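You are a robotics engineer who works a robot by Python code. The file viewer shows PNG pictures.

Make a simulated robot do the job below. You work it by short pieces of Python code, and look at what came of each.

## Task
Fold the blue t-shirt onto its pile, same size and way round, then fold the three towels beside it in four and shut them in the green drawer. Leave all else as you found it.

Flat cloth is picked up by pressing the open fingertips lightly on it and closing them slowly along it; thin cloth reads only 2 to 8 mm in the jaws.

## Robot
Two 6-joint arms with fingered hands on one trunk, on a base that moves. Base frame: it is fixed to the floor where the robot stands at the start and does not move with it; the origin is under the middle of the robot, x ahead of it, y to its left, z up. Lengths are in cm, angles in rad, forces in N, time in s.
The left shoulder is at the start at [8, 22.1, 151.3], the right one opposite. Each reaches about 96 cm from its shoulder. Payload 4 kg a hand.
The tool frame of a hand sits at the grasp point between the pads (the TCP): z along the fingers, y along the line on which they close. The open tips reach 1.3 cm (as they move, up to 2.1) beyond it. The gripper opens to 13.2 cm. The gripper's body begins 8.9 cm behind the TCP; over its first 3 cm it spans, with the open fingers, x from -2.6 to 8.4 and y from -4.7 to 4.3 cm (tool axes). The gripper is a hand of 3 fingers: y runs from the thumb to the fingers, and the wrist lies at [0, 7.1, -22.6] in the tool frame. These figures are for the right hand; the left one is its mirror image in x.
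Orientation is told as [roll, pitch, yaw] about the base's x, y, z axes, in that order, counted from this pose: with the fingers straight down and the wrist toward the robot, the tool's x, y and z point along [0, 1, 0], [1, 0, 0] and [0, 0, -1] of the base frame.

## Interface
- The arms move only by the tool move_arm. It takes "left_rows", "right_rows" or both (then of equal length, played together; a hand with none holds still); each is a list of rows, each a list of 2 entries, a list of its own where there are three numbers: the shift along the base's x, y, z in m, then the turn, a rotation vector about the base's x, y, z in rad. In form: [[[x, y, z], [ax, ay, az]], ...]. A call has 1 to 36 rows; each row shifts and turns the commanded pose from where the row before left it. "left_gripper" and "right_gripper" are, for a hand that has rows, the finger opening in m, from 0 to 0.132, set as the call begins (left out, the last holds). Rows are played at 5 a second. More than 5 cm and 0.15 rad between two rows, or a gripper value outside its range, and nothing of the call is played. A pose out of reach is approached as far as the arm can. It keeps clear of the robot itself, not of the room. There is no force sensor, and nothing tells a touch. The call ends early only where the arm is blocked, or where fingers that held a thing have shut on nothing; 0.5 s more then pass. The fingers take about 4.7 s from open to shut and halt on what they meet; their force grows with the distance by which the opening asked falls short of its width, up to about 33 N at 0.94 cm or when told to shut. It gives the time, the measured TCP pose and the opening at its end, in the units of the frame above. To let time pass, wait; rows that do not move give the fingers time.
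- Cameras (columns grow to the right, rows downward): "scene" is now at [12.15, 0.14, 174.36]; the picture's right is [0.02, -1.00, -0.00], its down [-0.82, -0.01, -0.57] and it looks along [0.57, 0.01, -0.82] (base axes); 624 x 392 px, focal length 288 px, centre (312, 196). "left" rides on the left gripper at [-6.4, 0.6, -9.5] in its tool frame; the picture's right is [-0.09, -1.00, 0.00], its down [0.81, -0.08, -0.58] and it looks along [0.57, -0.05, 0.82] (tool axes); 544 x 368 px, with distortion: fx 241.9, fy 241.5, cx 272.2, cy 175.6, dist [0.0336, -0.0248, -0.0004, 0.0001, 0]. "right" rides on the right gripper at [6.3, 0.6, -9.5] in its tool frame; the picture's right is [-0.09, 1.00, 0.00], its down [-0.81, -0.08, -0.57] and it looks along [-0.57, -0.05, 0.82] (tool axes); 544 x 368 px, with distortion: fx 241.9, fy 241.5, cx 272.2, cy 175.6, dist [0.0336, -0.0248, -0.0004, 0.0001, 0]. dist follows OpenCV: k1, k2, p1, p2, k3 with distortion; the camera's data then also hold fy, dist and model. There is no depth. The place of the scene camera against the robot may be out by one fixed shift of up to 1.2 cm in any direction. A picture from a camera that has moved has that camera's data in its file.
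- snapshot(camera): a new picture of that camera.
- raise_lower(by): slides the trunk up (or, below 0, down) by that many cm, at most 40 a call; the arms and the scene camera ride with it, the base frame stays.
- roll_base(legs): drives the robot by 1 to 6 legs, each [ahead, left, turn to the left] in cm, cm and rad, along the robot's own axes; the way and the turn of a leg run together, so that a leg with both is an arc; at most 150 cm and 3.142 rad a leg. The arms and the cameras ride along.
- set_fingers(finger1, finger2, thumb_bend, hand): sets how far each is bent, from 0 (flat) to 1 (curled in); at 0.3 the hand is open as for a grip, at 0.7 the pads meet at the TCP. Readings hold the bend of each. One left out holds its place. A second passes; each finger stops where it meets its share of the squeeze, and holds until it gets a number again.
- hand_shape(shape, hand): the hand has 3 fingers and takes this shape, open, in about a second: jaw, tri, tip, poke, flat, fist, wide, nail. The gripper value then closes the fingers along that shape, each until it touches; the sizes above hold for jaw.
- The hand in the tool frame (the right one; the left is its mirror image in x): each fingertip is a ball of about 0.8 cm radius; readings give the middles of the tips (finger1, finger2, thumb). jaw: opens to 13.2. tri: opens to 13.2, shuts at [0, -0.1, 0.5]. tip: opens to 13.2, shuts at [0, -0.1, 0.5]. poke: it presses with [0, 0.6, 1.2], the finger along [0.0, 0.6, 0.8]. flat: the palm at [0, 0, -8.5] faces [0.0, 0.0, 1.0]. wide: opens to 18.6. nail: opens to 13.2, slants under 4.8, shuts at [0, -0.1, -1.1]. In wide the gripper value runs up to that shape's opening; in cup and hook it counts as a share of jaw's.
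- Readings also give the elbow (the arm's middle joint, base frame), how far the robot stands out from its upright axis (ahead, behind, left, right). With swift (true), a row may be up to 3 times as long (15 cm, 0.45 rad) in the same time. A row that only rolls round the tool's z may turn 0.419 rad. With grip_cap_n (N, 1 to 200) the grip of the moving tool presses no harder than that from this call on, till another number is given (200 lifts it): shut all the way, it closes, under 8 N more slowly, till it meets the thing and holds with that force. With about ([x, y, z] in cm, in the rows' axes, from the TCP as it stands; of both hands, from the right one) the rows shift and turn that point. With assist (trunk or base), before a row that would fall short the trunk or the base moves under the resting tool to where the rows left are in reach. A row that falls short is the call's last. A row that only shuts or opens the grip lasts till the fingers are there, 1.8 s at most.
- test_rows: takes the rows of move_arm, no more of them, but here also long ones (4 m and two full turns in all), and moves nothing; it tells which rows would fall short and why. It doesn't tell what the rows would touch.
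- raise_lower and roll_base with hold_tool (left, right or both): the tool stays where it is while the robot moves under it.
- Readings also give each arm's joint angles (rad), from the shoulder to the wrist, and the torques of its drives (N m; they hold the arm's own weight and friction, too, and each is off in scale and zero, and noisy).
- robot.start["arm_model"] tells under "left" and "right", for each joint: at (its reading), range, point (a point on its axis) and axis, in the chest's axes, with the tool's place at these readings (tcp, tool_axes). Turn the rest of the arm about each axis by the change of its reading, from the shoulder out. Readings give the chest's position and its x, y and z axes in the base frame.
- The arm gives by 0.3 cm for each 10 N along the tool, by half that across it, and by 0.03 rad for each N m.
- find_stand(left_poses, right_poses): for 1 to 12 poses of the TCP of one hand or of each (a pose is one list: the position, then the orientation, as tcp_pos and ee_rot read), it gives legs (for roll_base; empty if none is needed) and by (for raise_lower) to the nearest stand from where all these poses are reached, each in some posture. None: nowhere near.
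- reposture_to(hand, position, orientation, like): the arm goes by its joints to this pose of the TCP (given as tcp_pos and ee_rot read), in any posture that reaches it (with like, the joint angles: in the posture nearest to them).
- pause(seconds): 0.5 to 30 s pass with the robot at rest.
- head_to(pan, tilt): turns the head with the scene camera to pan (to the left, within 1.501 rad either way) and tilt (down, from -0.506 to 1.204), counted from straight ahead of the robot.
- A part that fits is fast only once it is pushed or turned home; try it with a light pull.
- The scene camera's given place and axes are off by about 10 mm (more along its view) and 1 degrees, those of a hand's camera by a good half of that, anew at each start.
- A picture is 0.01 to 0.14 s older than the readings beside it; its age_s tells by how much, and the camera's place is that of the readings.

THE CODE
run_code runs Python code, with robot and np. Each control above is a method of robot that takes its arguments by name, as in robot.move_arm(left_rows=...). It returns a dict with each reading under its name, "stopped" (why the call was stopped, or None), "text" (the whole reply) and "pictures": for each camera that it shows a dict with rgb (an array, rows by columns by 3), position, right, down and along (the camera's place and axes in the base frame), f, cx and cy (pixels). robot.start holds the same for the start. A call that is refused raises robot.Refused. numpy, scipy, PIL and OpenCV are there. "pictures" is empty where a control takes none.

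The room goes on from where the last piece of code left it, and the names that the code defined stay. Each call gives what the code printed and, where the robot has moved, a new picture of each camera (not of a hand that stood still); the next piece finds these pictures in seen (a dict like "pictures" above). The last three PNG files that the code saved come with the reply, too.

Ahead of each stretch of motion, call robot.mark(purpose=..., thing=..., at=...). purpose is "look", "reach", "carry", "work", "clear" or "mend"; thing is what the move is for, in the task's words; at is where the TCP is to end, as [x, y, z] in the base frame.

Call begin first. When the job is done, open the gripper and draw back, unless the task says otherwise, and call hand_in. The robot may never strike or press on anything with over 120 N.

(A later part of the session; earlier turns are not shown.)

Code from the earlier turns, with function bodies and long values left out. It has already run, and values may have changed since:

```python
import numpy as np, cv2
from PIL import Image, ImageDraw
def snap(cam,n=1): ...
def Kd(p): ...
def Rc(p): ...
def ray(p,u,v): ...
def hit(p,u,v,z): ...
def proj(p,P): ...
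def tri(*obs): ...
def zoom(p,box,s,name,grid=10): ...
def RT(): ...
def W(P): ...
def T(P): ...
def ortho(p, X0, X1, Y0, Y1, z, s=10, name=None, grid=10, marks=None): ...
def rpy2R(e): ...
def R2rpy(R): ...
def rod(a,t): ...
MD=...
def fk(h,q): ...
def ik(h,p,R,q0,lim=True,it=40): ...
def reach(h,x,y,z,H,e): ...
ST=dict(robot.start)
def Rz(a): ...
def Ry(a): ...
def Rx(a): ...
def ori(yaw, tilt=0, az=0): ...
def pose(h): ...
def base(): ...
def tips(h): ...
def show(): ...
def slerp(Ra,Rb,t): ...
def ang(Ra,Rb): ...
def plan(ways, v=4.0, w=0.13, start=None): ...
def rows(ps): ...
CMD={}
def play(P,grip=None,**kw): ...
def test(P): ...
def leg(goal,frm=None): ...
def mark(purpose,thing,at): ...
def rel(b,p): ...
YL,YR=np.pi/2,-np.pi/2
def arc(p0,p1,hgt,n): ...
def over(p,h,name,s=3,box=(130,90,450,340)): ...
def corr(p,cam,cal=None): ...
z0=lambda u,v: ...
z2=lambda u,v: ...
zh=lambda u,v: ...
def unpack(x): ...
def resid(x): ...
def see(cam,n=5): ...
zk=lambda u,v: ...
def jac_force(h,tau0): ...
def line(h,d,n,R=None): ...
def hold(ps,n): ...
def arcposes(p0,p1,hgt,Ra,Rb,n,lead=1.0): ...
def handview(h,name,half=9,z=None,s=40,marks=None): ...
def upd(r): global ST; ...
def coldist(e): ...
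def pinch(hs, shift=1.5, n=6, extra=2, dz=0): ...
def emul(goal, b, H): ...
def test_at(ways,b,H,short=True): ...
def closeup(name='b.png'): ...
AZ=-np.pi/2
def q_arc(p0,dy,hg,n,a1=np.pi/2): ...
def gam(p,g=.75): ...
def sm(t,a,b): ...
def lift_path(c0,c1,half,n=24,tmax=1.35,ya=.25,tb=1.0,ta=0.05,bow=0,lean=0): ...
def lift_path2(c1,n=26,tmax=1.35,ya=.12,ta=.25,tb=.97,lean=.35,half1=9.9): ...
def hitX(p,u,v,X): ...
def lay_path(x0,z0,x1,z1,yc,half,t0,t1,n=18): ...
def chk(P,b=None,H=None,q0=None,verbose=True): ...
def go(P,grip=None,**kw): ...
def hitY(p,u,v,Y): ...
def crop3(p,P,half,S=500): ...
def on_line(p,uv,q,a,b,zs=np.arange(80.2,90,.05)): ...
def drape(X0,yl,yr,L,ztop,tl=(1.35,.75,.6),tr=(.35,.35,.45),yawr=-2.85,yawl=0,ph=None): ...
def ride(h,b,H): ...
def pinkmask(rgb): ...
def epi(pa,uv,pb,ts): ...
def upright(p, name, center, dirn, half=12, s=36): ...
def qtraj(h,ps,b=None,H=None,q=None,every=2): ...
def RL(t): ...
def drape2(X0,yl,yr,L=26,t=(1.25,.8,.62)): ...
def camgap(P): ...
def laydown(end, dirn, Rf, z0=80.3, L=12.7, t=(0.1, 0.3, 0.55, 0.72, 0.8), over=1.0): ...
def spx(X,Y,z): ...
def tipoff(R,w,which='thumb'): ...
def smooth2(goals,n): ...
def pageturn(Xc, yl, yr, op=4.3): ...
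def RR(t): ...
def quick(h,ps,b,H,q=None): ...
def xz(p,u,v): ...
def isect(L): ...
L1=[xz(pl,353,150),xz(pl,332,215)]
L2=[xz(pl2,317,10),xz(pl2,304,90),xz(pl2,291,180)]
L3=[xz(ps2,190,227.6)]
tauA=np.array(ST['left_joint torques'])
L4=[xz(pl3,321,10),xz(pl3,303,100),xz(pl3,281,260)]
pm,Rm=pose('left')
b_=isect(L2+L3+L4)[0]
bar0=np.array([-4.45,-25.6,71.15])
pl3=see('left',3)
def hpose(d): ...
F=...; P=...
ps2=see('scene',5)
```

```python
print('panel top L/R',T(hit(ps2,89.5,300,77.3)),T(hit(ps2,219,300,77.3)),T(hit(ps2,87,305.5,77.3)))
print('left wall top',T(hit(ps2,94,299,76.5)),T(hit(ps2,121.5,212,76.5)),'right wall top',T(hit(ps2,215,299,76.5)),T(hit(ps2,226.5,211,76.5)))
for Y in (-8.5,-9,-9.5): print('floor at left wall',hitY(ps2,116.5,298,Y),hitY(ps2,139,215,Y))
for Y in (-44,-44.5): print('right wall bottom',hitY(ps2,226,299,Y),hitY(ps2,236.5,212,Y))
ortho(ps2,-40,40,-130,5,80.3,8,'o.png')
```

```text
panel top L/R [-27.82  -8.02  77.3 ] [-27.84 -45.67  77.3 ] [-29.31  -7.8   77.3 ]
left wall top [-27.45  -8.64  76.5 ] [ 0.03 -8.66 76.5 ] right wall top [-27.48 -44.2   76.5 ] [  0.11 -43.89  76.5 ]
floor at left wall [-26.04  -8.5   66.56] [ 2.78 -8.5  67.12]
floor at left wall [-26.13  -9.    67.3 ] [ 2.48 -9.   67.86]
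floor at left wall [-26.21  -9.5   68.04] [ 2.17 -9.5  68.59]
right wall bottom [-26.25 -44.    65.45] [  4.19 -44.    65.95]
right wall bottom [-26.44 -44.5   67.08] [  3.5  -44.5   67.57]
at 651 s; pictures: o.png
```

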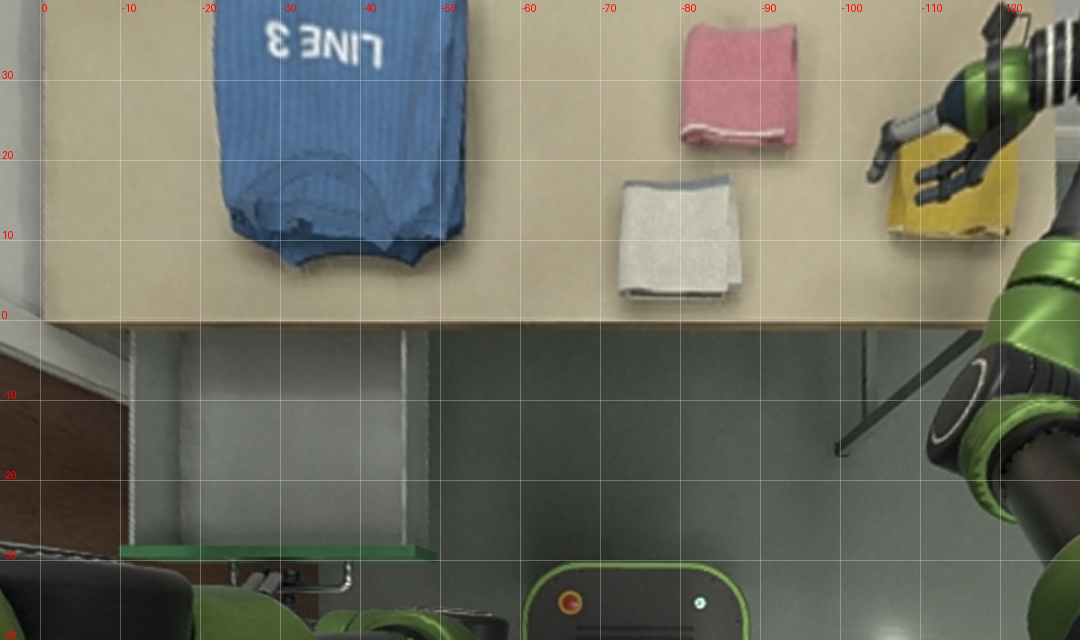

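```python
RfL=lambda t: ori(YL,t,AZ); RfR=lambda t: ori(YR,t,-AZ)
TT=(.05,.25,.45,.57,.6)
def dens(h,w): 
    return plan({h:w[1:]},v=4,w=.15,start={h:(np.array(w[0][0]),w[0][1])})[h]
qL=np.array([0.3,-.2,1.5,-.8,-1.5,-1.8]); qR=np.array([-.2,.4,1.3,.8,-1.5,1.8])
def rep(h,w,b,H):
    r=quick(h,dens(h,w),b,H,qL if h=='left' else qR); return '%s e%.1f m%.2f c%.0f'%('ok' if r[5] else 'XX',r[1],r[2],r[4])
tasks={'white':('left',laydown((9.4,-86.3),(0,1),RfL,t=TT)[::-1]),'pink':('left',laydown((28,-94),(0,1),RfL,t=TT)[::-1]),
 'Lfar':('left',laydown((-11,-42),(0,1),RfL,z0=68.3,t=TT)),'Lnear':('left',laydown((-26,-42),(0,1),RfL,z0=68.3,t=TT)),
 'yellow':('right',laydown((16.5,-107),(0,-1),RfR,t=TT)[::-1]),'Rfar':('right',laydown((-11,-11.5),(0,-1),RfR,z0=68.3,t=TT)),'Rnear':('right',laydown((-22,-11.5),(0,-1),RfR,z0=68.3,t=TT))}
for b in ([-49.3,-74.4,0],[-42,-74,0],[-34,-74,0],[-34,-85,0],[-42,-66,0],[-55,-60,0],[-48,-60,.4],[-45,-66,.5]):
    for H in (134,142,150):
        print(b,H,' | '.join(k+' '+rep(h,w,b,H) for k,(h,w) in tasks.items()))
```

```text
[-49.3, -74.4, 0] 134 white ok e0.0 m0.41 c30 | pink XX e7.0 m0.40 c44 | Lfar XX e10.7 m0.00 c18 | Lnear XX e23.4 m0.00 c8 | yellow XX e59.8 m0.00 c50 | Rfar XX e15.6 m0.00 c25 | Rnear XX e11.7 m0.00 c20
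[-49.3, -74.4, 0] 142 white ok e0.0 m0.52 c30 | pink XX e9.8 m0.13 c45 | Lfar XX e3.9 m0.00 c17 | Lnear XX e13.7 m0.00 c7 | yellow XX e59.0 m0.00 c49 | Rfar XX e18.9 m0.13 c24 | Rnear XX e15.4 m0.05 c20
[-49.3, -74.4, 0] 150 white XX e112.1 m0.00 c40 | pink XX e13.7 m0.06 c44 | Lfar XX e10.0 m0.00 c19 | Lnear XX e5.2 m0.00 c8 | yellow XX e16.5 m0.00 c43 | Rfar XX e22.9 m0.00 c25 | Rnear XX e19.6 m0.00 c20
[-42, -74, 0] 134 white ok e0.0 m0.37 c24 | pink XX e51.3 m0.00 c45 | Lfar XX e16.1 m0.00 c12 | Lnear XX e32.4 m0.00 c8 | yellow XX e5.0 m0.00 c38 | Rfar XX e12.5 m0.00 c22 | Rnear XX e10.6 m0.00 c18
[-42, -74, 0] 142 white ok e0.0 m0.51 c24 | pink XX e4.3 m0.40 c41 | Lfar XX e8.6 m0.00 c11 | Lnear XX e18.2 m0.00 c7 | yellow XX e98.4 m0.00 c45 | Rfar XX e16.2 m0.04 c22 | Rnear XX e13.9 m0.00 c18
[-42, -74, 0] 150 white ok e0.0 m0.58 c24 | pink XX e8.8 m0.07 c42 | Lfar XX e6.2 m0.00 c13 | Lnear XX e7.1 m0.00 c8 | yellow XX e107.3 m0.00 c45 | Rfar XX e19.3 m0.02 c21 | Rnear XX e17.9 m0.00 c17
[-34, -74, 0] 134 white ok e0.0 m0.34 c17 | pink XX e95.0 m0.00 c39 | Lfar XX e23.6 m0.00 c7 | Lnear XX e41.5 m0.00 c12 | yellow XX e9.4 m0.00 c32 | Rfar XX e11.1 m0.00 c19 | Rnear XX e9.6 m0.00 c14
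[-34, -74, 0] 142 white ok e0.0 m0.51 c17 | pink XX e107.2 m0.00 c39 | Lfar XX e13.9 m0.00 c6 | Lnear XX e20.5 m0.00 c12 | yellow XX e100.3 m0.00 c43 | Rfar XX e13.2 m0.03 c18 | Rnear XX e13.2 m0.00 c14
[-34, -74, 0] 150 white ok e0.0 m0.58 c18 | pink XX e3.8 m0.01 c38 | Lfar XX e5.0 m0.00 c8 | Lnear XX e8.5 m0.00 c12 | yellow XX e6.7 m0.00 c28 | Rfar XX e18.5 m0.00 c18 | Rnear XX e26.9 m0.00 c14
[-34, -85, 0] 134 white ok e0.0 m0.16 c18 | pink ok e0.0 m0.40 c33 | Lfar XX e24.2 m0.00 c17 | Lnear XX e37.7 m0.00 c14 | yellow XX e6.5 m0.00 c29 | Rfar XX e18.7 m0.07 c18 | Rnear XX e19.7 m0.00 c14
[-34, -85, 0] 142 white ok e0.0 m0.22 c17 | pink ok e0.0 m0.49 c33 | Lfar XX e14.0 m0.00 c15 | Lnear XX e19.4 m0.00 c14 | yellow XX e2.8 m0.00 c26 | Rfar XX e23.3 m0.00 c18 | Rnear XX e29.4 m0.00 c14
[-34, -85, 0] 150 white XX e118.4 m0.00 c42 | pink XX e112.4 m0.00 c40 | Lfar XX e9.5 m0.00 c16 | Lnear XX e8.5 m0.00 c14 | yellow XX e108.6 m0.00 c40 | Rfar XX e28.3 m0.00 c18 | Rnear XX e49.3 m0.00 c11
[-42, -66, 0] 134 white ok e0.0 m0.49 c24 | pink XX e5.2 m0.00 c41 | Lfar XX e14.0 m0.00 c8 | Lnear XX e30.8 m0.00 c0 | yellow XX e6.5 m0.00 c41 | Rfar XX e6.2 m0.26 c21 | Rnear XX e86.1 m0.00 c18
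[-42, -66, 0] 142 white ok e0.0 m0.66 c24 | pink XX e7.3 m0.40 c40 | Lfar XX e6.9 m0.00 c8 | Lnear XX e17.1 m0.00 c0 | yellow XX e9.6 m0.00 c39 | Rfar XX e9.8 m0.05 c22 | Rnear XX e7.3 m0.00 c18
[-42, -66, 0] 150 white ok e0.0 m0.75 c26 | pink XX e10.7 m0.10 c41 | Lfar XX e4.1 m0.00 c9 | Lnear XX e6.5 m0.00 c2 | yellow XX e104.4 m0.00 c45 | Rfar XX e14.2 m0.11 c21 | Rnear XX e11.4 m0.00 c17
[-55, -60, 0] 134 white ok e0.0 m0.44 c37 | pink XX e18.3 m0.40 c43 | Lfar XX e3.0 m0.00 c18 | Lnear XX e13.2 m0.00 c6 | yellow XX e16.7 m0.08 c51 | Rfar XX e6.3 m0.26 c29 | Rnear XX e92.4 m0.00 c24
[-55, -60, 0] 142 white XX e47.5 m0.00 c38 | pink XX e18.6 m0.16 c43 | Lfar ok e0.1 m0.08 c18 | Lnear XX e6.4 m0.00 c6 | yellow XX e20.5 m0.01 c51 | Rfar XX e10.5 m0.00 c29 | Rnear XX e5.7 m0.18 c24
[-55, -60, 0] 150 white XX e6.2 m0.14 c40 | pink XX e23.4 m0.08 c43 | Lfar XX e6.4 m0.18 c19 | Lnear XX e0.8 m0.02 c8 | yellow XX e25.0 m0.00 c50 | Rfar XX e15.2 m0.00 c25 | Rnear XX e13.7 m0.00 c23
[-48, -60, 0.4] 134 white XX e56.0 m0.00 c33 | pink XX e20.9 m0.00 c34 | Lfar XX e1.2 m0.00 c19 | Lnear XX e10.6 m0.00 c10 | yellow XX e11.0 m0.00 c44 | Rfar ok e0.0 m0.33 c19 | Rnear ok e0.0 m0.08 c16
[-48, -60, 0.4] 142 white XX e4.9 m0.07 c32 | pink XX e21.9 m0.50 c32 | Lfar XX e0.8 m0.04 c19 | Lnear XX e4.4 m0.00 c11 | yellow XX e13.9 m0.00 c43 | Rfar ok e0.0 m0.28 c22 | Rnear ok e0.0 m0.15 c17
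[-48, -60, 0.4] 150 white XX e6.8 m0.55 c28 | pink XX e25.8 m0.40 c32 | Lfar XX e7.0 m0.20 c19 | Lnear XX e1.0 m0.00 c12 | yellow XX e71.3 m0.00 c46 | Rfar XX e6.1 m0.00 c30 | Rnear XX e3.0 m0.16 c22
[-45, -66, 0.5] 134 white ok e0.0 m0.64 c29 | pink XX e17.3 m0.00 c32 | Lfar XX e3.6 m0.00 c19 | Lnear XX e14.0 m0.00 c11 | yellow XX e85.1 m0.00 c43 | Rfar ok e0.0 m0.25 c20 | Rnear XX e0.4 m0.00 c17
[-45, -66, 0.5] 142 white XX e1.6 m0.06 c30 | pink XX e18.1 m0.15 c32 | Lfar XX e3.4 m0.05 c19 | Lnear XX e6.8 m0.00 c11 | yellow XX e91.4 m0.00 c42 | Rfar XX e65.8 m0.00 c29 | Rnear XX e129.6 m0.00 c18
[-45, -66, 0.5] 150 white XX e6.1 m0.00 c30 | pink XX e22.2 m0.41 c30 | Lfar XX e9.1 m0.00 c20 | Lnear XX e3.7 m0.03 c12 | yellow XX e99.5 m0.00 c42 | Rfar XX e7.9 m0.00 c26 | Rnear XX e6.0 m0.00 c25
at 651 s; pictures: none, as the robot has not moved
```

```python
def Rf_dir(d):
    yaw=np.arctan2(d[1],d[0]); return lambda t: ori(yaw,t,yaw+np.pi)
def seeds(h):
    s=1 if h=='left' else -1
    return [np.array([a*s,0.1*-s*0+.1,1.4,b,-1.2,c_]) for a in (.3,) for b in (-.7,.7) for c_ in (-2.3,0,2.3)]
def best(h,w,b,H):
    ps_=[(np.array(p_,float),R_) for p_,R_ in w]; out=None
    for s in seeds(h):
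        r0=quick(h,ps_[:1],b,H,s)
        if r0[1]>.15 or r0[0][4]>0.3: continue
        r=quick(h,ps_,b,H,r0[0]); sc=(r[5],-round(r[1],1),r[2])
        if out is None or sc>out[0]: out=(sc,r,r0[0])
    return out
def rep(h,w,b,H):
    o=best(h,w,b,H)
    if o is None: return '--'
    r=o[1]; return '%s e%.1f m%.2f c%.0f q6 %.1f'%('ok' if r[5] else 'XX',r[1],r[2],r[4],r[0][5])
def LD(end,d,z0=68.3): return laydown(end,d,Rf_dir(d),z0=z0,t=TT)
tk={'-Y far':('left',LD((-8,-11.5),(0,-1))),'-Y near':('left',LD((-23,-11.5),(0,-1))),'-Y far r':('left',LD((-8,-21),(0,-1))),
    '-X l':('left',LD((-3,-18),(-1,0))),'-X r':('left',LD((-3,-35),(-1,0)))}
import time; t0=time.time()
for b in ([-49.3,-74.4,0],[-35,-82,0]):
    for H in (128,135,142):
        print(b,H,' | '.join(k+' '+rep(h,w,b,H) for k,(h,w) in tk.items()))
print(time.time()-t0)
for h in MD: print(h,{k:v for k,v in MD[h].items()})
```

```text
[-49.3, -74.4, 0] 128 -Y far ok e0.0 m0.57 c16 q6 -1.6 | -Y near XX e0.0 m0.32 c4 q6 -1.6 | -Y far r ok e0.0 m0.41 c15 q6 -1.6 | -X l ok e0.0 m0.47 c17 q6 1.6 | -X r XX e0.0 m0.33 c5 q6 1.6
[-49.3, -74.4, 0] 135 -Y far ok e0.0 m0.69 c18 q6 -1.4 | -Y near ok e0.0 m0.40 c5 q6 -1.4 | -Y far r ok e0.0 m0.47 c16 q6 -1.4 | -X l ok e0.0 m0.47 c18 q6 1.4 | -X r ok e0.0 m0.41 c5 q6 1.4
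[-49.3, -74.4, 0] 142 -Y far ok e0.0 m0.78 c20 q6 -1.2 | -Y near ok e0.0 m0.48 c8 q6 -1.2 | -Y far r ok e0.0 m0.53 c17 q6 -1.1 | -X l ok e0.0 m0.47 c20 q6 1.2 | -X r ok e0.0 m0.49 c7 q6 1.1
[-35, -82, 0] 128 -Y far ok e0.0 m0.28 c7 q6 -1.7 | -Y near -- | -Y far r XX e0.0 m0.36 c5 q6 -1.6 | -X l ok e0.0 m0.10 c21 q6 1.5 | -X r XX e0.8 m0.00 c11 q6 1.4
[-35, -82, 0] 135 -Y far ok e0.0 m0.34 c9 q6 -1.5 | -Y near -- | -Y far r ok e0.0 m0.44 c6 q6 -1.4 | -X l ok e0.0 m0.10 c22 q6 1.3 | -X r XX e0.8 m0.00 c10 q6 1.3
[-35, -82, 0] 142 -Y far ok e0.0 m0.42 c12 q6 -1.2 | -Y near -- | -Y far r ok e0.0 m0.53 c7 q6 -1.2 | -X l ok e0.0 m0.10 c23 q6 1.0 | -X r XX e0.9 m0.00 c11 q6 1.0
4.353775262832642
left {'at': array([-0.23,  0.09,  1.25,  0.17, -2.01,  0.26]), 'rng': array([[-1.87,  1.87],
       [-1.15,  2.16],
       [ 0.03,  2.57],
       [-2.86,  2.86],
       [-2.01,  2.01],
       [-3.  ,  3.  ]]), 'pt': array([[  7.65,  22.1 ,  10.39],
       [  7.68,  22.1 ,   0.03],
       [ 14.59,  20.48, -36.99],
       [ 24.1 ,  18.22, -43.2 ],
       [ 46.13,  12.99, -48.55],
       [ 41.68,  12.95, -53.95]]), 'ax': array([[-0.  ,  0.  ,  1.  ],
       [-0.23, -0.97, -0.  ],
       [-0.23, -0.97, -0.  ],
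       [-0.95,  0.22,  0.23],
       [-0.19, -0.97,  0.16],
       [ 0.64,  0.01,  0.77]]), 'tcp': array([ 39.27,  12.88, -71.17]), 'R': array([[-0.01,  1.  ,  0.01],
       [ 1.  ,  0.01, -0.  ],
       [-0.  ,  0.01, -1.  ]])}
right {'at': array([-0.06,  0.23,  1.07,  0.04, -1.99,  0.06]), 'rng': array([[-1.87,  1.87],
       [-1.15,  2.16],
       [ 0.03,  2.57],
       [-2.86,  2.86],
       [-2.01,  2.01],
       [-3.  ,  3.  ]]), 'pt': array([[  7.65, -22.06,  10.39],
       [  7.68, -22.06,   0.03],
       [ 19.85, -21.34, -35.63],
       [ 29.35, -20.78, -42.23],
       [ 51.71, -19.44, -48.49],
       [ 47.23, -19.46, -53.87]]), 'ax': array([[ 0.  , -0.  , -1.  ],
       [ 0.06, -1.  ,  0.  ],
       [ 0.06, -1.  ,  0.  ],
       [ 0.96,  0.06, -0.27],
       [ 0.05, -1.  , -0.04],
       [-0.64, -0.  , -0.77]]), 'tcp': array([ 44.71, -19.49, -71.07]), 'R': array([[-0.,  1.,  0.],
       [ 1.,  0., -0.],
       [-0.,  0., -1.]])}
at 651 s; pictures: none, as the robot has not moved
```

```python
b=[-49.3,-74.4,0]; H=142
def full(pick,end,d,via=None):
    w=[(np.array(p_,float),R_) for p_,R_ in pick]; L=LD(end,d)
    w+=[(w[-1][0]+[0,0,3],w[-1][1])]
    if via: w+=[(np.array(p_,float),R_) for p_,R_ in via]
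    w+=[(np.r_[L[0][0][:2],95],L[0][1])]+L
    return dens('left',w)
o=best('left',tasks['white'][1],b,H); print(o[2],o[1][0])
print('-X right half'); qtraj('left',full(tasks['white'][1],(-3,-35),(-1,0)),np.array(b),H,o[2])
print('-X left half'); qtraj('left',full(tasks['white'][1],(-3,-18),(-1,0)),np.array(b),H,o[2],every=3)
```

```text
[-0.03  0.4   0.96  1.31 -1.48  1.38] [-0.46  0.54  1.25  0.66 -1.43  2.06]
-X right half
   0 [  9. -73.  84.] [-0.03  0.4   0.96  1.31 -1.48  1.38] e 0.0 wrist z 98
   2 [  9. -76.  86.] [-0.12  0.37  1.13  1.21 -1.43  1.55] e 0.0 wrist z 102
   4 [  9. -80.  89.] [-0.25  0.4   1.26  1.02 -1.4   1.77] e 0.0 wrist z 108
   6 [  9. -84.  92.] [-0.39  0.48  1.28  0.78 -1.41  1.98] e 0.0 wrist z 113
   8 [  9. -86.  96.] [-0.46  0.55  1.31  0.66 -1.49  2.11] e 0.0 wrist z 118
   10 [  8. -78.  96.] [-0.37  0.38  1.58  0.6  -1.5   2.27] e 0.0 wrist z 118
   12 [  6. -71.  96.] [-0.26  0.24  1.78  0.55 -1.49  2.39] e 0.0 wrist z 118
   14 [  4. -64.  96.] [-0.13  0.12  1.93  0.49 -1.48  2.48] e 0.0 wrist z 118
   16 [  2. -57.  96.] [ 0.02  0.03  2.03  0.45 -1.46  2.54] e 0.0 wrist z 118
   18 [  0. -49.  95.] [ 0.18 -0.03  2.09  0.42 -1.44  2.59] e 0.0 wrist z 118
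   20 [ -2. -42.  95.] [ 0.36 -0.05  2.12  0.39 -1.42  2.63] e 0.0 wrist z 117
   22 [ -4. -35.  95.] [ 0.53 -0.04  2.1   0.36 -1.4   2.67] e 0.0 wrist z 117
   24 [ -4. -35.  88.] [ 0.53 -0.09  1.94  0.38 -1.2   2.6 ] e 0.0 wrist z 110
   26 [ -4. -35.  81.] [ 0.53 -0.1   1.76  0.41 -1.02  2.51] e 0.0 wrist z 103
   28 [ -8. -35.  79.] [ 0.68 -0.27  1.78  0.76 -0.84  2.14] e 0.0 wrist z 99
   30 [-12. -35.  76.] [ 0.92 -0.37  1.67  1.24 -0.87  1.56] e 0.0 wrist z 93
   32 [-15. -35.  73.] [ 1.14 -0.38  1.52  1.45 -1.06  1.24] e 0.0 wrist z 88
   33 [-17. -35.  72.] [ 1.24 -0.37  1.45  1.47 -1.15  1.15] e 0.0 wrist z 86
-X left half
   0 [  9. -73.  84.] [-0.03  0.4   0.96  1.31 -1.48  1.38] e 0.0 wrist z 98
   3 [  9. -77.  88.] [-0.17  0.38  1.19  1.14 -1.41  1.64] e 0.0 wrist z 105
   6 [  9. -84.  92.] [-0.39  0.48  1.28  0.78 -1.41  1.98] e 0.0 wrist z 113
   9 [  9. -82.  96.] [-0.41  0.47  1.45  0.64 -1.51  2.17] e 0.0 wrist z 118
   12 [  7. -71.  96.] [-0.23  0.27  1.74  0.61 -1.55  2.28] e 0.0 wrist z 118
   15 [  4. -59.  96.] [-0.01  0.14  1.91  0.59 -1.56  2.34] e 0.0 wrist z 118
   18 [  2. -48.  96.] [ 0.25  0.07  1.99  0.58 -1.57  2.34] e 0.0 wrist z 118
   21 [  0. -37.  95.] [ 0.51  0.08  1.97  0.58 -1.56  2.34] e 0.0 wrist z 118
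   24 [ -2. -26.  95.] [ 0.74  0.16  1.87  0.57 -1.52  2.35] e 0.0 wrist z 117
   27 [ -4. -18.  92.] [ 0.86  0.21  1.69  0.55 -1.39  2.33] e 0.0 wrist z 114
   30 [ -4. -18.  81.] [ 0.86  0.19  1.41  0.6  -1.14  2.16] e 0.0 wrist z 103
   33 [-10. -18.  77.] [ 1.11  0.03  1.39  1.05 -1.1   1.68] e 0.0 wrist z 96
   36 [-15. -18.  73.] [ 1.34  0.03  1.14  1.36 -1.25  1.25] e 0.0 wrist z 88
   37 [-17. -18.  72.] [ 1.4   0.06  1.06  1.39 -1.3   1.16] e 0.0 wrist z 86
at 651 s; pictures: none, as the robot has not moved
```

```python
mark('work','green drawer',hpose(34.5)[0])
for step in ([30,30.8],[31.7,32.6],[33.6,34.5]):
    P={'left':[CMD['left']]+[hpose(d) for d in step]}
    r=play(P); F=jac_force('left',tauA); lag=pose('left')[0]-CMD['left'][0]; dd=step[-1]
    print(dd,F,lag,r['stopped'])
    if r['stopped'] or lag[0]>.5 or F[0]>20: break
show()
ps2=see('scene',5); zoom(gam(ps2,.7),(50,190,260,370),5,'z.png')
print('panel top',T(hit(ps2,216,320,77.3)))
```

```text
30.8 [  7.15  10.63 -13.07] [ 0.08 -0.01 -0.14] None
32.6 [  6.98  10.89 -11.53] [ 0.06 -0.03 -0.15] None
34.5 [  5.89  10.58 -10.09] [ 0.02 -0.04 -0.17] None
left [-38.18 -25.64  69.49] rpy [ 0.   -0.56 -0.  ] w 0.02 q [ 1.69 -0.24  1.56 -0.14 -1.3  -1.64]
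right [   9.99 -102.97   91.91] rpy [ 0.    0.35 -1.57] w 4.56 q [ 0.39  0.48  1.21  1.05 -1.96  1.48]
base [-49.33 -74.4   -0.  ] H 142.0 t 654.3
panel top [-33.12 -45.57  77.3 ]
at 654 s; pictures: scene, left, z.png
```

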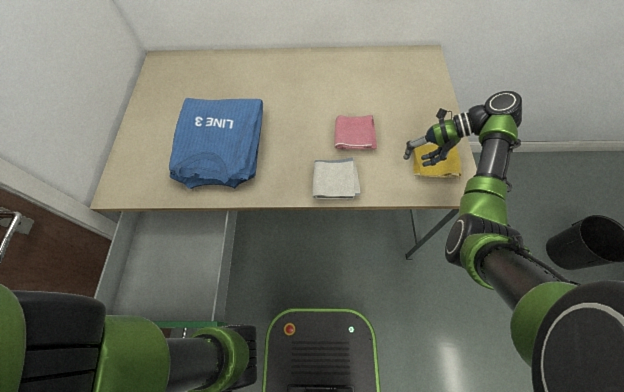

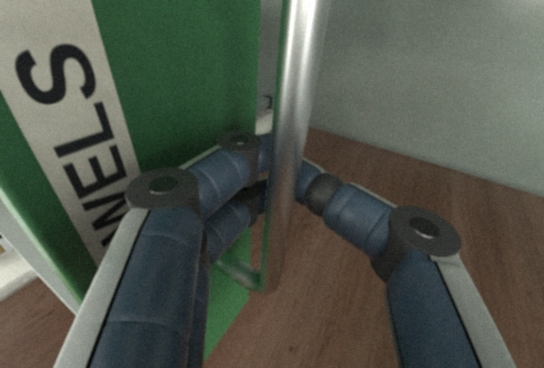

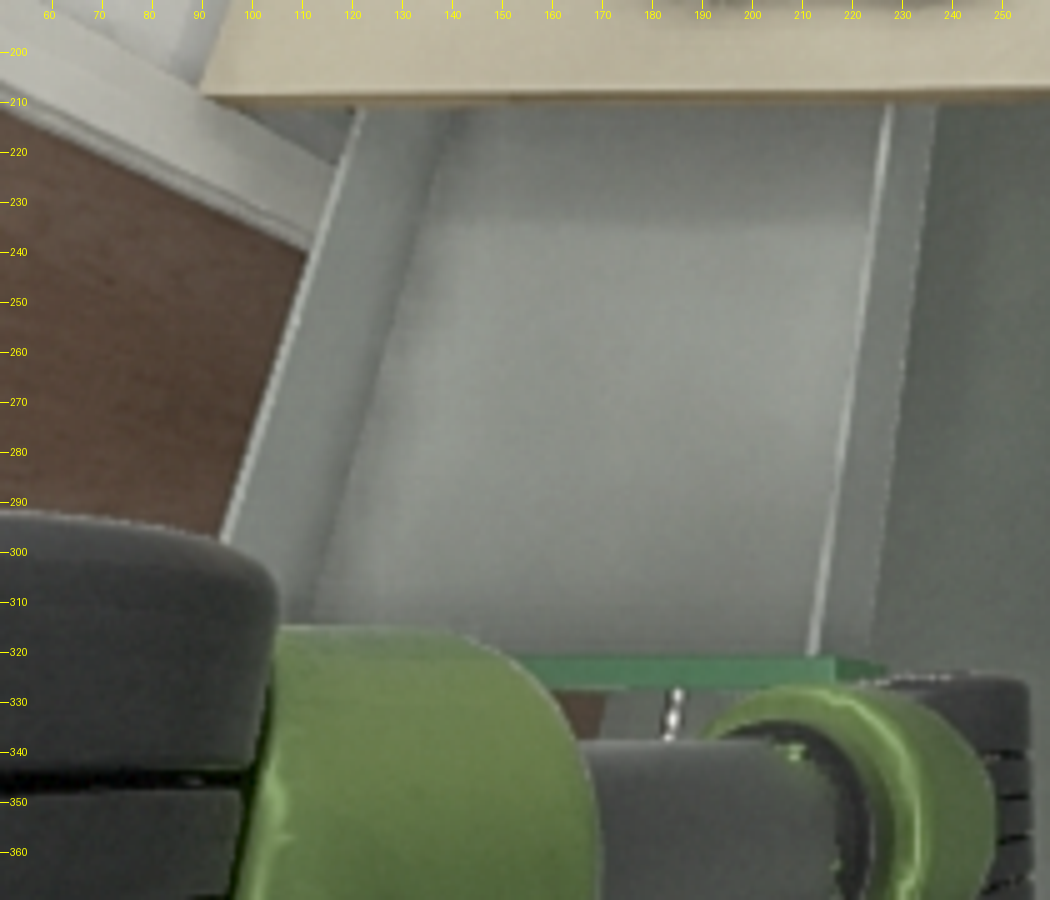

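```python
print('white hem',T(hit(ps2,335,195.3,82.2)),T(hit(ps2,335,198.3,80.5)),'spine',T(hit(ps2,313,194,81.5)),'end',T(hit(ps2,354,193,82)),T(hit(ps2,359.3,192,81.5)),'edge',T(hit(ps2,335,206.3,80.26)))
zoom(ps2,(290,100,480,220),6,'z.png')
def fpose(F,t,w,yaw=0):
    R=ori(yaw,t,yaw); return (np.array(F,float)-tipoff(R,w,'finger'),R)
Yw=-79.6; wd=8.0
p0,Rr=CMD['left']
rel_=[(p0+Rr[:,2]*.2,Rr),(p0-Rr[:,2]*3.2,Rr),(p0+[-1.2,0,11],ori(0,.6))]
app=[([-28,-27,84],ori(0,.7)),([-12,-45,86],ori(0,.7)),([-2,-66,87],ori(0,.45)),fpose([7.8,Yw,85],.2,wd)]
drag=[fpose([7.8,Yw,81.9],.2,wd),fpose([5.5,Yw,81.9],.45,wd),fpose([3,Yw,81.9],.8,wd),fpose([.8,Yw,81.9],1.1,wd),([-1.6,Yw,81.6],ori(0,1.15))]
carry=[([-3,Yw,91],ori(0,.85)),([-10,-60,93],ori(0,.8)),([-10,-34.8,91],ori(0,.8)),([-10,-34.8,80],ori(0,.75)),([-13,-34.8,72.2],ori(0,.75))]
for nm,w in (('rel',rel_),('app',rel_+app),('drag',rel_+app+drag),('carry',rel_+app+drag+carry)):
    P=plan({'left':w},v=4,w=.13,start=CMD); print(nm); chk(P)
qtraj('left',P['left'],every=3)
for p_,R_ in drag: print(np.round(p_+tipoff(R_,wd,'thumb'),1),np.round(p_+tipoff(R_,wd,'finger'),1))
```

```text
white hem [  2.74 -79.53  82.2 ] [  2.51 -79.6   80.5 ] spine [  3.61 -72.59  81.5 ] end [  3.59 -85.56  82.  ] [  4.18 -87.34  81.5 ] edge [ -0.18 -79.53  80.26]
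rel
  left OK err 0.00 margin 0.11 (j1) step 0.10 elbow z 105 Y -58 col 13.9 wrist Y -26 X -44  q [ 1.76 -0.29  1.92 -0.1  -1.61 -1.76]
app
  left NOT OK err 3.33 margin 0.00 (j5) step 0.21 elbow z 104 Y -52 col 1.6 wrist Y -26 X 5 [20, 21, 22, 23, 24, 25] q [-0.53  0.45  1.17  0.28 -2.01  0.6 ]
drag
  left NOT OK err 3.33 margin 0.00 (j5) step 0.21 elbow z 104 Y -52 col 1.6 wrist Y -26 X 5 [20, 21, 22, 23, 24, 25] q [-0.89 -0.06  1.54 -0.37 -1.2   0.98]
carry
  left NOT OK err 3.33 margin 0.00 (j5) step 0.21 elbow z 104 Y -48 col 1.6 wrist Y -26 X 5 [20, 21, 22, 23, 24, 25] q [ 0.77 -0.29  1.63  0.04 -1.3  -0.78]
   0 [-38. -26.  70.] [ 1.68 -0.24  1.56 -0.14 -1.31 -1.64] e 0.0 wrist z 93
   3 [-40. -26.  75.] [ 1.75 -0.28  1.75 -0.13 -1.46 -1.73] e 0.0 wrist z 98
   6 [-36. -26.  82.] [ 1.64 -0.32  1.97 -0.07 -1.65 -1.65] e 0.0 wrist z 104
   9 [-26. -30.  84.] [ 1.29 -0.39  2.08 -0.   -1.69 -1.29] e 0.0 wrist z 106
   12 [-19. -37.  85.] [ 0.84 -0.49  2.16 -0.   -1.67 -0.84] e 0.0 wrist z 107
   15 [-12. -45.  86.] [ 0.35 -0.45  2.16 -0.   -1.72 -0.35] e 0.0 wrist z 108
   18 [ -7. -56.  86.] [-0.11 -0.26  2.07  0.01 -1.93  0.12] e 0.0 wrist z 109
   21 [ -2. -66.  87.] [-0.36  0.02  1.83  0.1  -2.01  0.4 ] e 2.6 wrist z 110
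   24 [  2. -76.  85.] [-0.5   0.33  1.38  0.23 -2.01  0.57] e 2.7 wrist z 109
   27 [  2. -80.  81.] [-0.57  0.35  1.22  0.21 -1.89  0.6 ] e 0.0 wrist z 104
   30 [ -0. -80.  79.] [-0.7   0.12  1.44  0.01 -1.58  0.7 ] e 0.0 wrist z 101
   33 [ -1. -80.  78.] [-0.83 -0.01  1.45 -0.23 -1.24  0.89] e 0.0 wrist z 96
   36 [ -2. -80.  85.] [-0.86 -0.06  1.67 -0.27 -1.39  0.88] e 0.0 wrist z 102
   39 [ -4. -76.  91.] [-0.76 -0.07  1.96 -0.1  -1.79  0.74] e 0.0 wrist z 112
   42 [ -8. -67.  92.] [-0.57 -0.29  2.21 -0.06 -1.81  0.55] e 0.0 wrist z 113
   45 [-10. -56.  93.] [-0.2  -0.46  2.34 -0.02 -1.78  0.2 ] e 0.0 wrist z 114
   48 [-10. -46.  92.] [ 0.32 -0.44  2.3   0.03 -1.76 -0.31] e 0.0 wrist z 113
   51 [-10. -35.  91.] [ 0.72 -0.29  2.17  0.07 -1.8  -0.7 ] e 0.0 wrist z 112
   54 [-10. -35.  80.] [ 0.69 -0.28  1.86  0.03 -1.54 -0.69] e 0.0 wrist z 101
   57 [-13. -35.  72.] [ 0.77 -0.29  1.63  0.04 -1.3  -0.78] e 0.0 wrist z 94
[ -1.7 -79.6  80.1] [  7.8 -79.6  81.9]
[ -3.3 -79.6  77.8] [  5.5 -79.6  81.9]
[ -3.8 -79.6  75. ] [  3.  -79.6  81.9]
[ -3.7 -79.6  73.3] [  0.8 -79.6  81.9]
[ -3.2 -79.6  77. ] [  0.8 -79.6  85.8]
at 654 s; pictures: z.png
```

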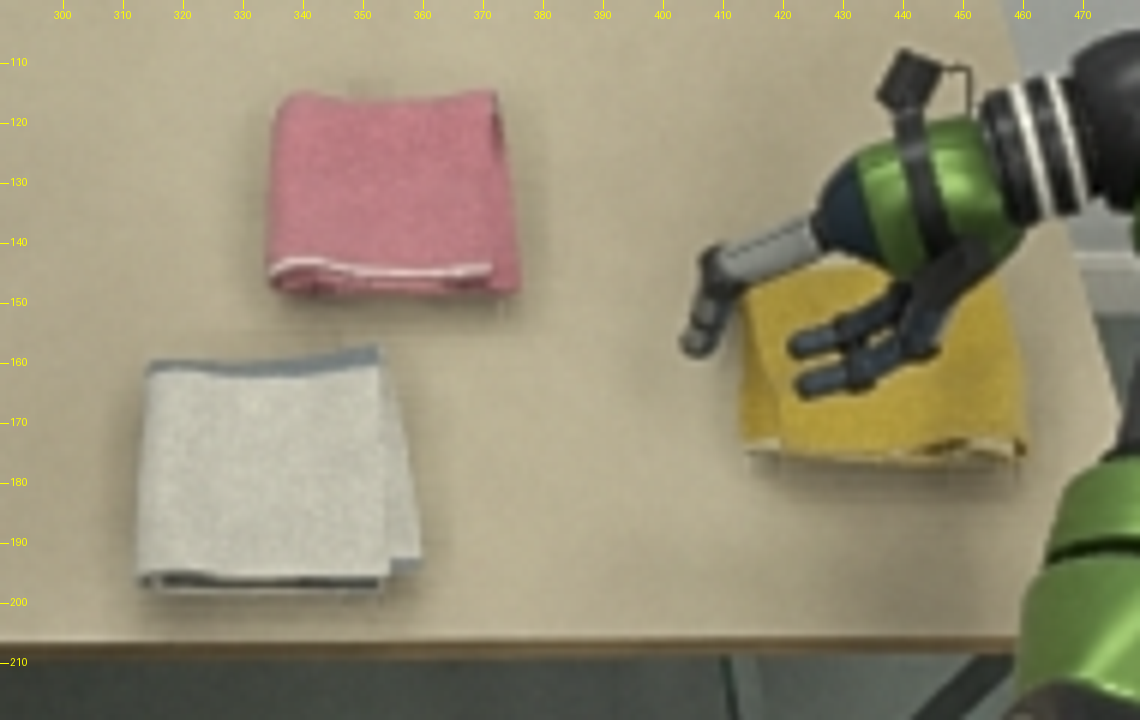

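```python
wd=9.5
app=[([-26,-25,82],ori(0,.7)),([-9,-30,85],ori(0,.7)),([-3,-42,86],ori(0,.7)),([-1,-66,85.5],ori(0,.6)),fpose([7.6,Yw,85.3],.38,wd)]
drag=[fpose([7.8,Yw,81.9],.38,wd),fpose([5.5,Yw,81.9],.55,wd),fpose([3,Yw,81.9],.82,wd),fpose([.8,Yw,81.9],1.1,wd),([-1.6,Yw,81.6],ori(0,1.15))]
P=plan({'left':rel_+app+drag},v=4,w=.13,start=CMD); r=chk(P)
for p_,R_ in app[-2:]+drag: print(np.round(p_,1),np.round(p_+tipoff(R_,wd,'thumb'),1),np.round(p_+tipoff(R_,wd,'finger'),1))
carry=[([-3,Yw,92],ori(0,.8)),([-6,-60,93],ori(0,.62)),([-7,-42,93],ori(0,.6)),([-8,-34.8,90],ori(0,.6)),([-9,-34.8,80],ori(0,.65)),([-13,-34.8,72.2],ori(0,.75))]
P=plan({'left':carry},v=4,w=.13,start={'left':(np.array([-1.6,Yw,90.6]),ori(0,1.15))}); chk(P,H=151,q0={'left':r['left'][0]})
qtraj('left',P['left'],H=151,q=r['left'][0],every=3)
```

```text
left OK err 0.00 margin 0.07 (j5) step 0.15 elbow z 104 Y -52 col 10.9 wrist Y -25 X 0  q [-0.89 -0.06  1.54 -0.37 -1.2   0.98]
[ -1.  -66.   85.5] [ -5.4 -66.   82. ] [  3.9 -66.   88.2]
[  2.3 -79.6  83.7] [ -2.8 -79.6  81.2] [  7.6 -79.6  85.3]
[  2.5 -79.6  80.3] [ -2.6 -79.6  77.8] [  7.8 -79.6  81.9]
[  0.5 -79.6  79.4] [ -4.1 -79.6  76.1] [  5.5 -79.6  81.9]
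[ -1.2 -79.6  78.2] [ -4.7 -79.6  73.8] [  3.  -79.6  81.9]
[ -2.2 -79.6  77.2] [ -4.4 -79.6  72. ] [  0.8 -79.6  81.9]
[ -1.6 -79.6  81.6] [ -3.5 -79.6  76.3] [  1.1 -79.6  86.5]
  left OK err 0.00 margin 0.18 (j5) step 0.13 elbow z 113 Y -51 col 10.9 wrist Y -35 X -14  q [ 0.77 -0.18  1.24  0.04 -1.03 -0.79]
   0 [ -2. -80.  91.] [-0.89 -0.06  1.54 -0.37 -1.2   0.98] e 0.0 wrist z 106
   3 [ -3. -80.  92.] [-0.79  0.01  1.65 -0.07 -1.59  0.79] e 0.0 wrist z 113
   6 [ -5. -68.  93.] [-0.51 -0.17  1.88  0.   -1.72  0.51] e 0.0 wrist z 114
   9 [ -6. -56.  93.] [-0.14 -0.27  1.99  0.01 -1.81  0.15] e 0.0 wrist z 115
   12 [ -7. -46.  93.] [ 0.24 -0.26  1.99 -0.02 -1.82 -0.24] e 0.0 wrist z 116
   15 [ -8. -35.  90.] [ 0.59 -0.17  1.83 -0.06 -1.74 -0.59] e 0.0 wrist z 113
   18 [ -9. -35.  80.] [ 0.63 -0.17  1.52 -0.03 -1.39 -0.62] e 0.0 wrist z 102
   21 [-13. -35.  72.] [ 0.77 -0.18  1.24  0.04 -1.03 -0.79] e 0.0 wrist z 94
at 654 s; pictures: none, as the robot has not moved
```

```python
p0,Rr=CMD['left']
mark('clear','green drawer',p0-Rr[:,2]*3.2)
P=plan({'left':[(p0+Rr[:,2]*.2,Rr),(p0,Rr),(p0-Rr[:,2]*3.2,Rr),(p0+[-1.2,0,9],ori(0,.6))]},v=[.07,.1,1.2,3],start=CMD)
go(P,{'left':2.4}); show()
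mark('reach','white towel',app[-1][0])
P=plan({'left':app},v=[3.5,4,4,4,3],start=CMD)
go(P,{'left':wd}); show(); print(tips('left'))
ps2=see('scene',5); zoom(ps2,(270,130,400,260),7,'z.png')
print('panel top',T(hit(ps2,216,320,77.3)))
```

```text
left OK err 0.02 margin 0.11 (j1) step 0.07 elbow z 105 Y -58 col 13.9 wrist Y -26 X -44  q [ 1.76 -0.29  1.86 -0.1  -1.55 -1.75]
left [-39.45 -25.63  78.57] rpy [ 0.  -0.6  0. ] w 2.47 q [ 1.76 -0.29  1.86 -0.1  -1.55 -1.76]
right [   9.99 -103.     91.91] rpy [ 0.    0.35 -1.57] w 4.56 q [ 0.39  0.48  1.2   1.05 -1.96  1.48]
base [-49.33 -74.4   -0.  ] H 142.0 t 658.4
  left OK err 0.00 margin 0.07 (j5) step 0.13 elbow z 104 Y -52 col 10.9 wrist Y -25 X 0  q [-0.58  0.32  1.34  0.18 -1.93  0.62]
left [  2.2  -79.69  83.52] rpy [ 0.   -0.38  0.  ] w 9.53 q [-0.58  0.31  1.36  0.19 -1.94  0.63]
right [   9.98 -103.07   91.91] rpy [ 0.    0.35 -1.57] w 4.56 q [ 0.39  0.48  1.21  1.05 -1.96  1.48]
base [-49.33 -74.4   -0.  ] H 142.0 t 664.1
[[  7.5  -80.88  85.03]
 [  7.51 -78.42  85.09]
 [ -2.86 -79.73  80.98]]
panel top [-33.06 -45.66  77.3 ]
at 664 s; pictures: scene, left, z.png
```

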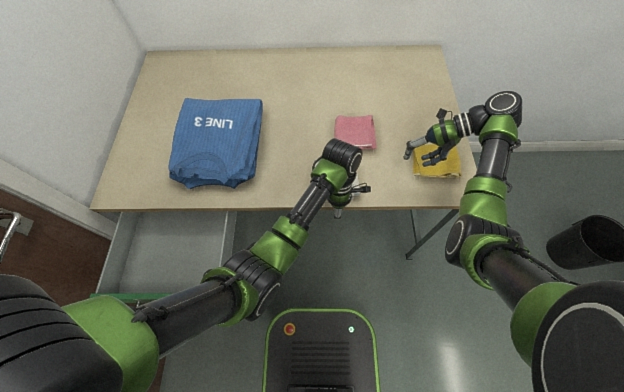

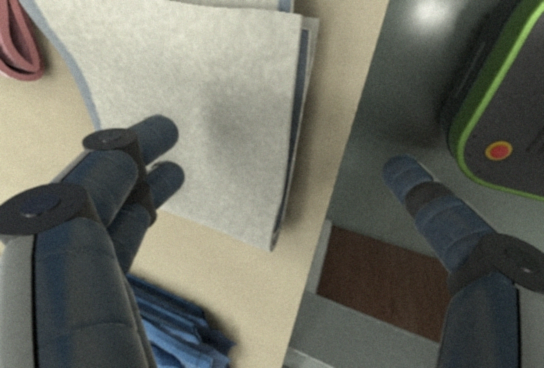

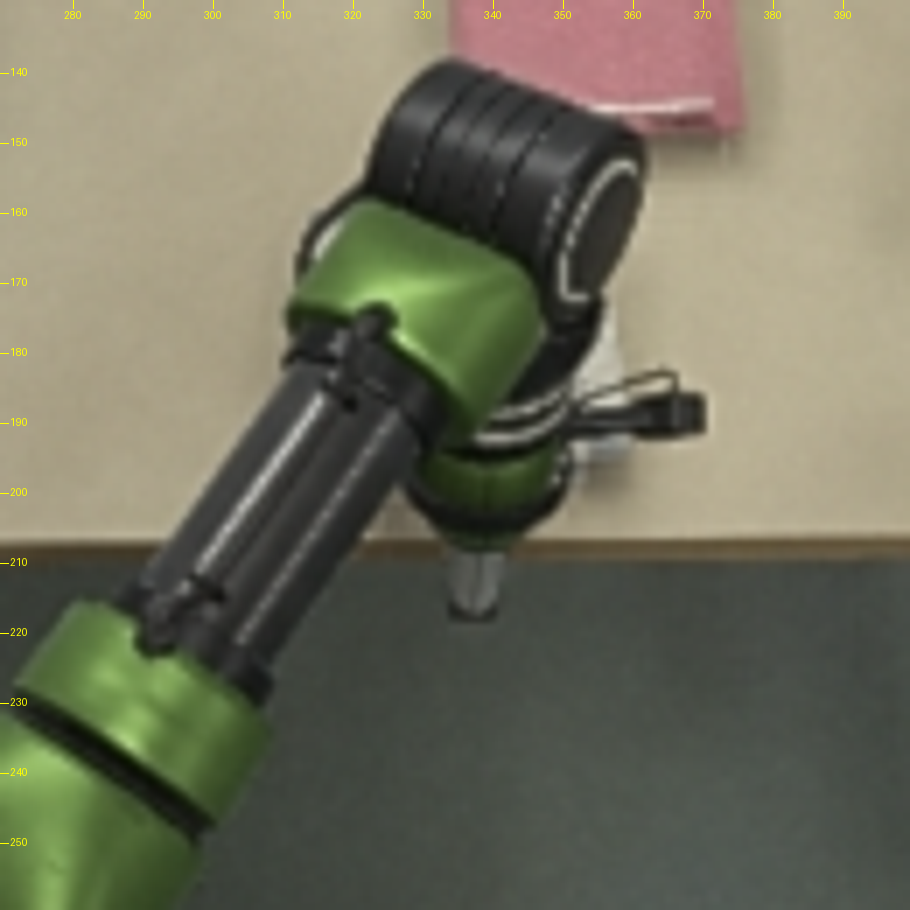

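```python
tauB=np.array(ST['left_joint torques'])
P=plan({'left':[fpose([7.8,Yw,83],.38,wd),fpose([7.8,Yw,81.8],.38,wd)]},v=[1.2,.45],start=CMD); P['left']=hold(P['left'],1)
go(P); print(tips('left'),pose('left')[0]-CMD['left'][0],jac_force('left',tauB))
pa=see('left',3); Image.fromarray(pa['rgb']).resize((1088,736),Image.BICUBIC).save('h.png')
```

```text
left OK err 0.00 margin 0.07 (j5) step 0.04 elbow z 108 Y -61 col 25.5 wrist Y -80 X 0  q [-0.58  0.34  1.22  0.18 -1.83  0.6 ]
[[  7.83 -80.94  81.96]
 [  7.82 -78.51  81.93]
 [ -2.62 -79.83  77.68]] [-0.05 -0.18  0.07] [ 0.96 -0.42  4.66]
at 666 s; pictures: scene, left, h.png
```

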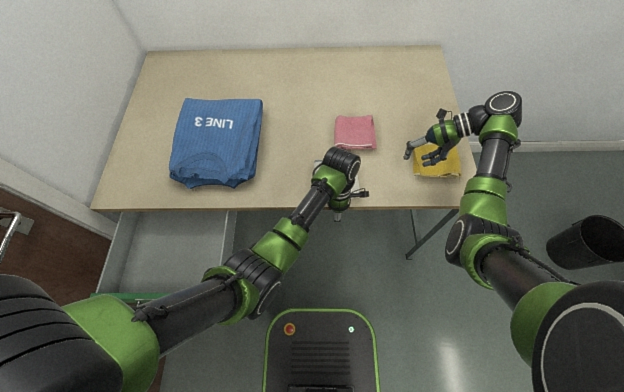

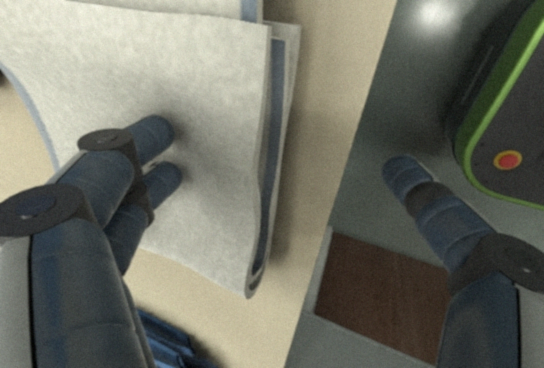

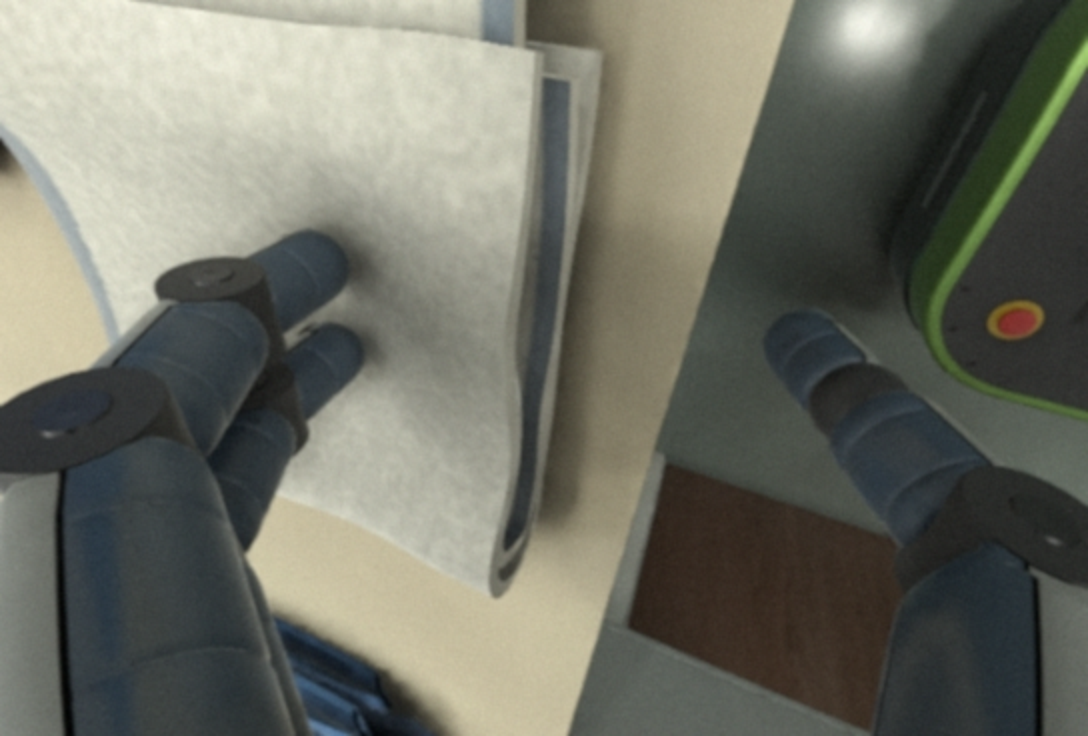

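```python
zf=81.7
mark('reach','white towel',[-1.6,Yw,81.6])
P=plan({'left':[fpose([7.3,Yw,zf],.41,wd),fpose([4.6,Yw,zf],.62,wd)]},v=.8,w=.07,start=CMD)
go(P); print(tips('left'),pose('left')[0]-CMD['left'][0],jac_force('left',tauB))
pa=see('left',3); Image.fromarray(pa['rgb']).resize((1088,736),Image.BICUBIC).save('h.png')
pr=see('right',3); zoom(pr,(0,0,272,230),4,'z.png')
```

```text
left OK err 0.01 margin 0.18 (j5) step 0.05 elbow z 106 Y -58 col 20.1 wrist Y -80 X 0  q [-0.68  0.15  1.41  0.05 -1.62  0.68]
[[  4.85 -80.99  81.91]
 [  4.9  -78.59  81.91]
 [ -4.29 -79.81  75.29]] [ 0.19 -0.2   0.12] [10.58 -4.42  2.86]
at 667 s; pictures: scene, left, h.png, z.png
```

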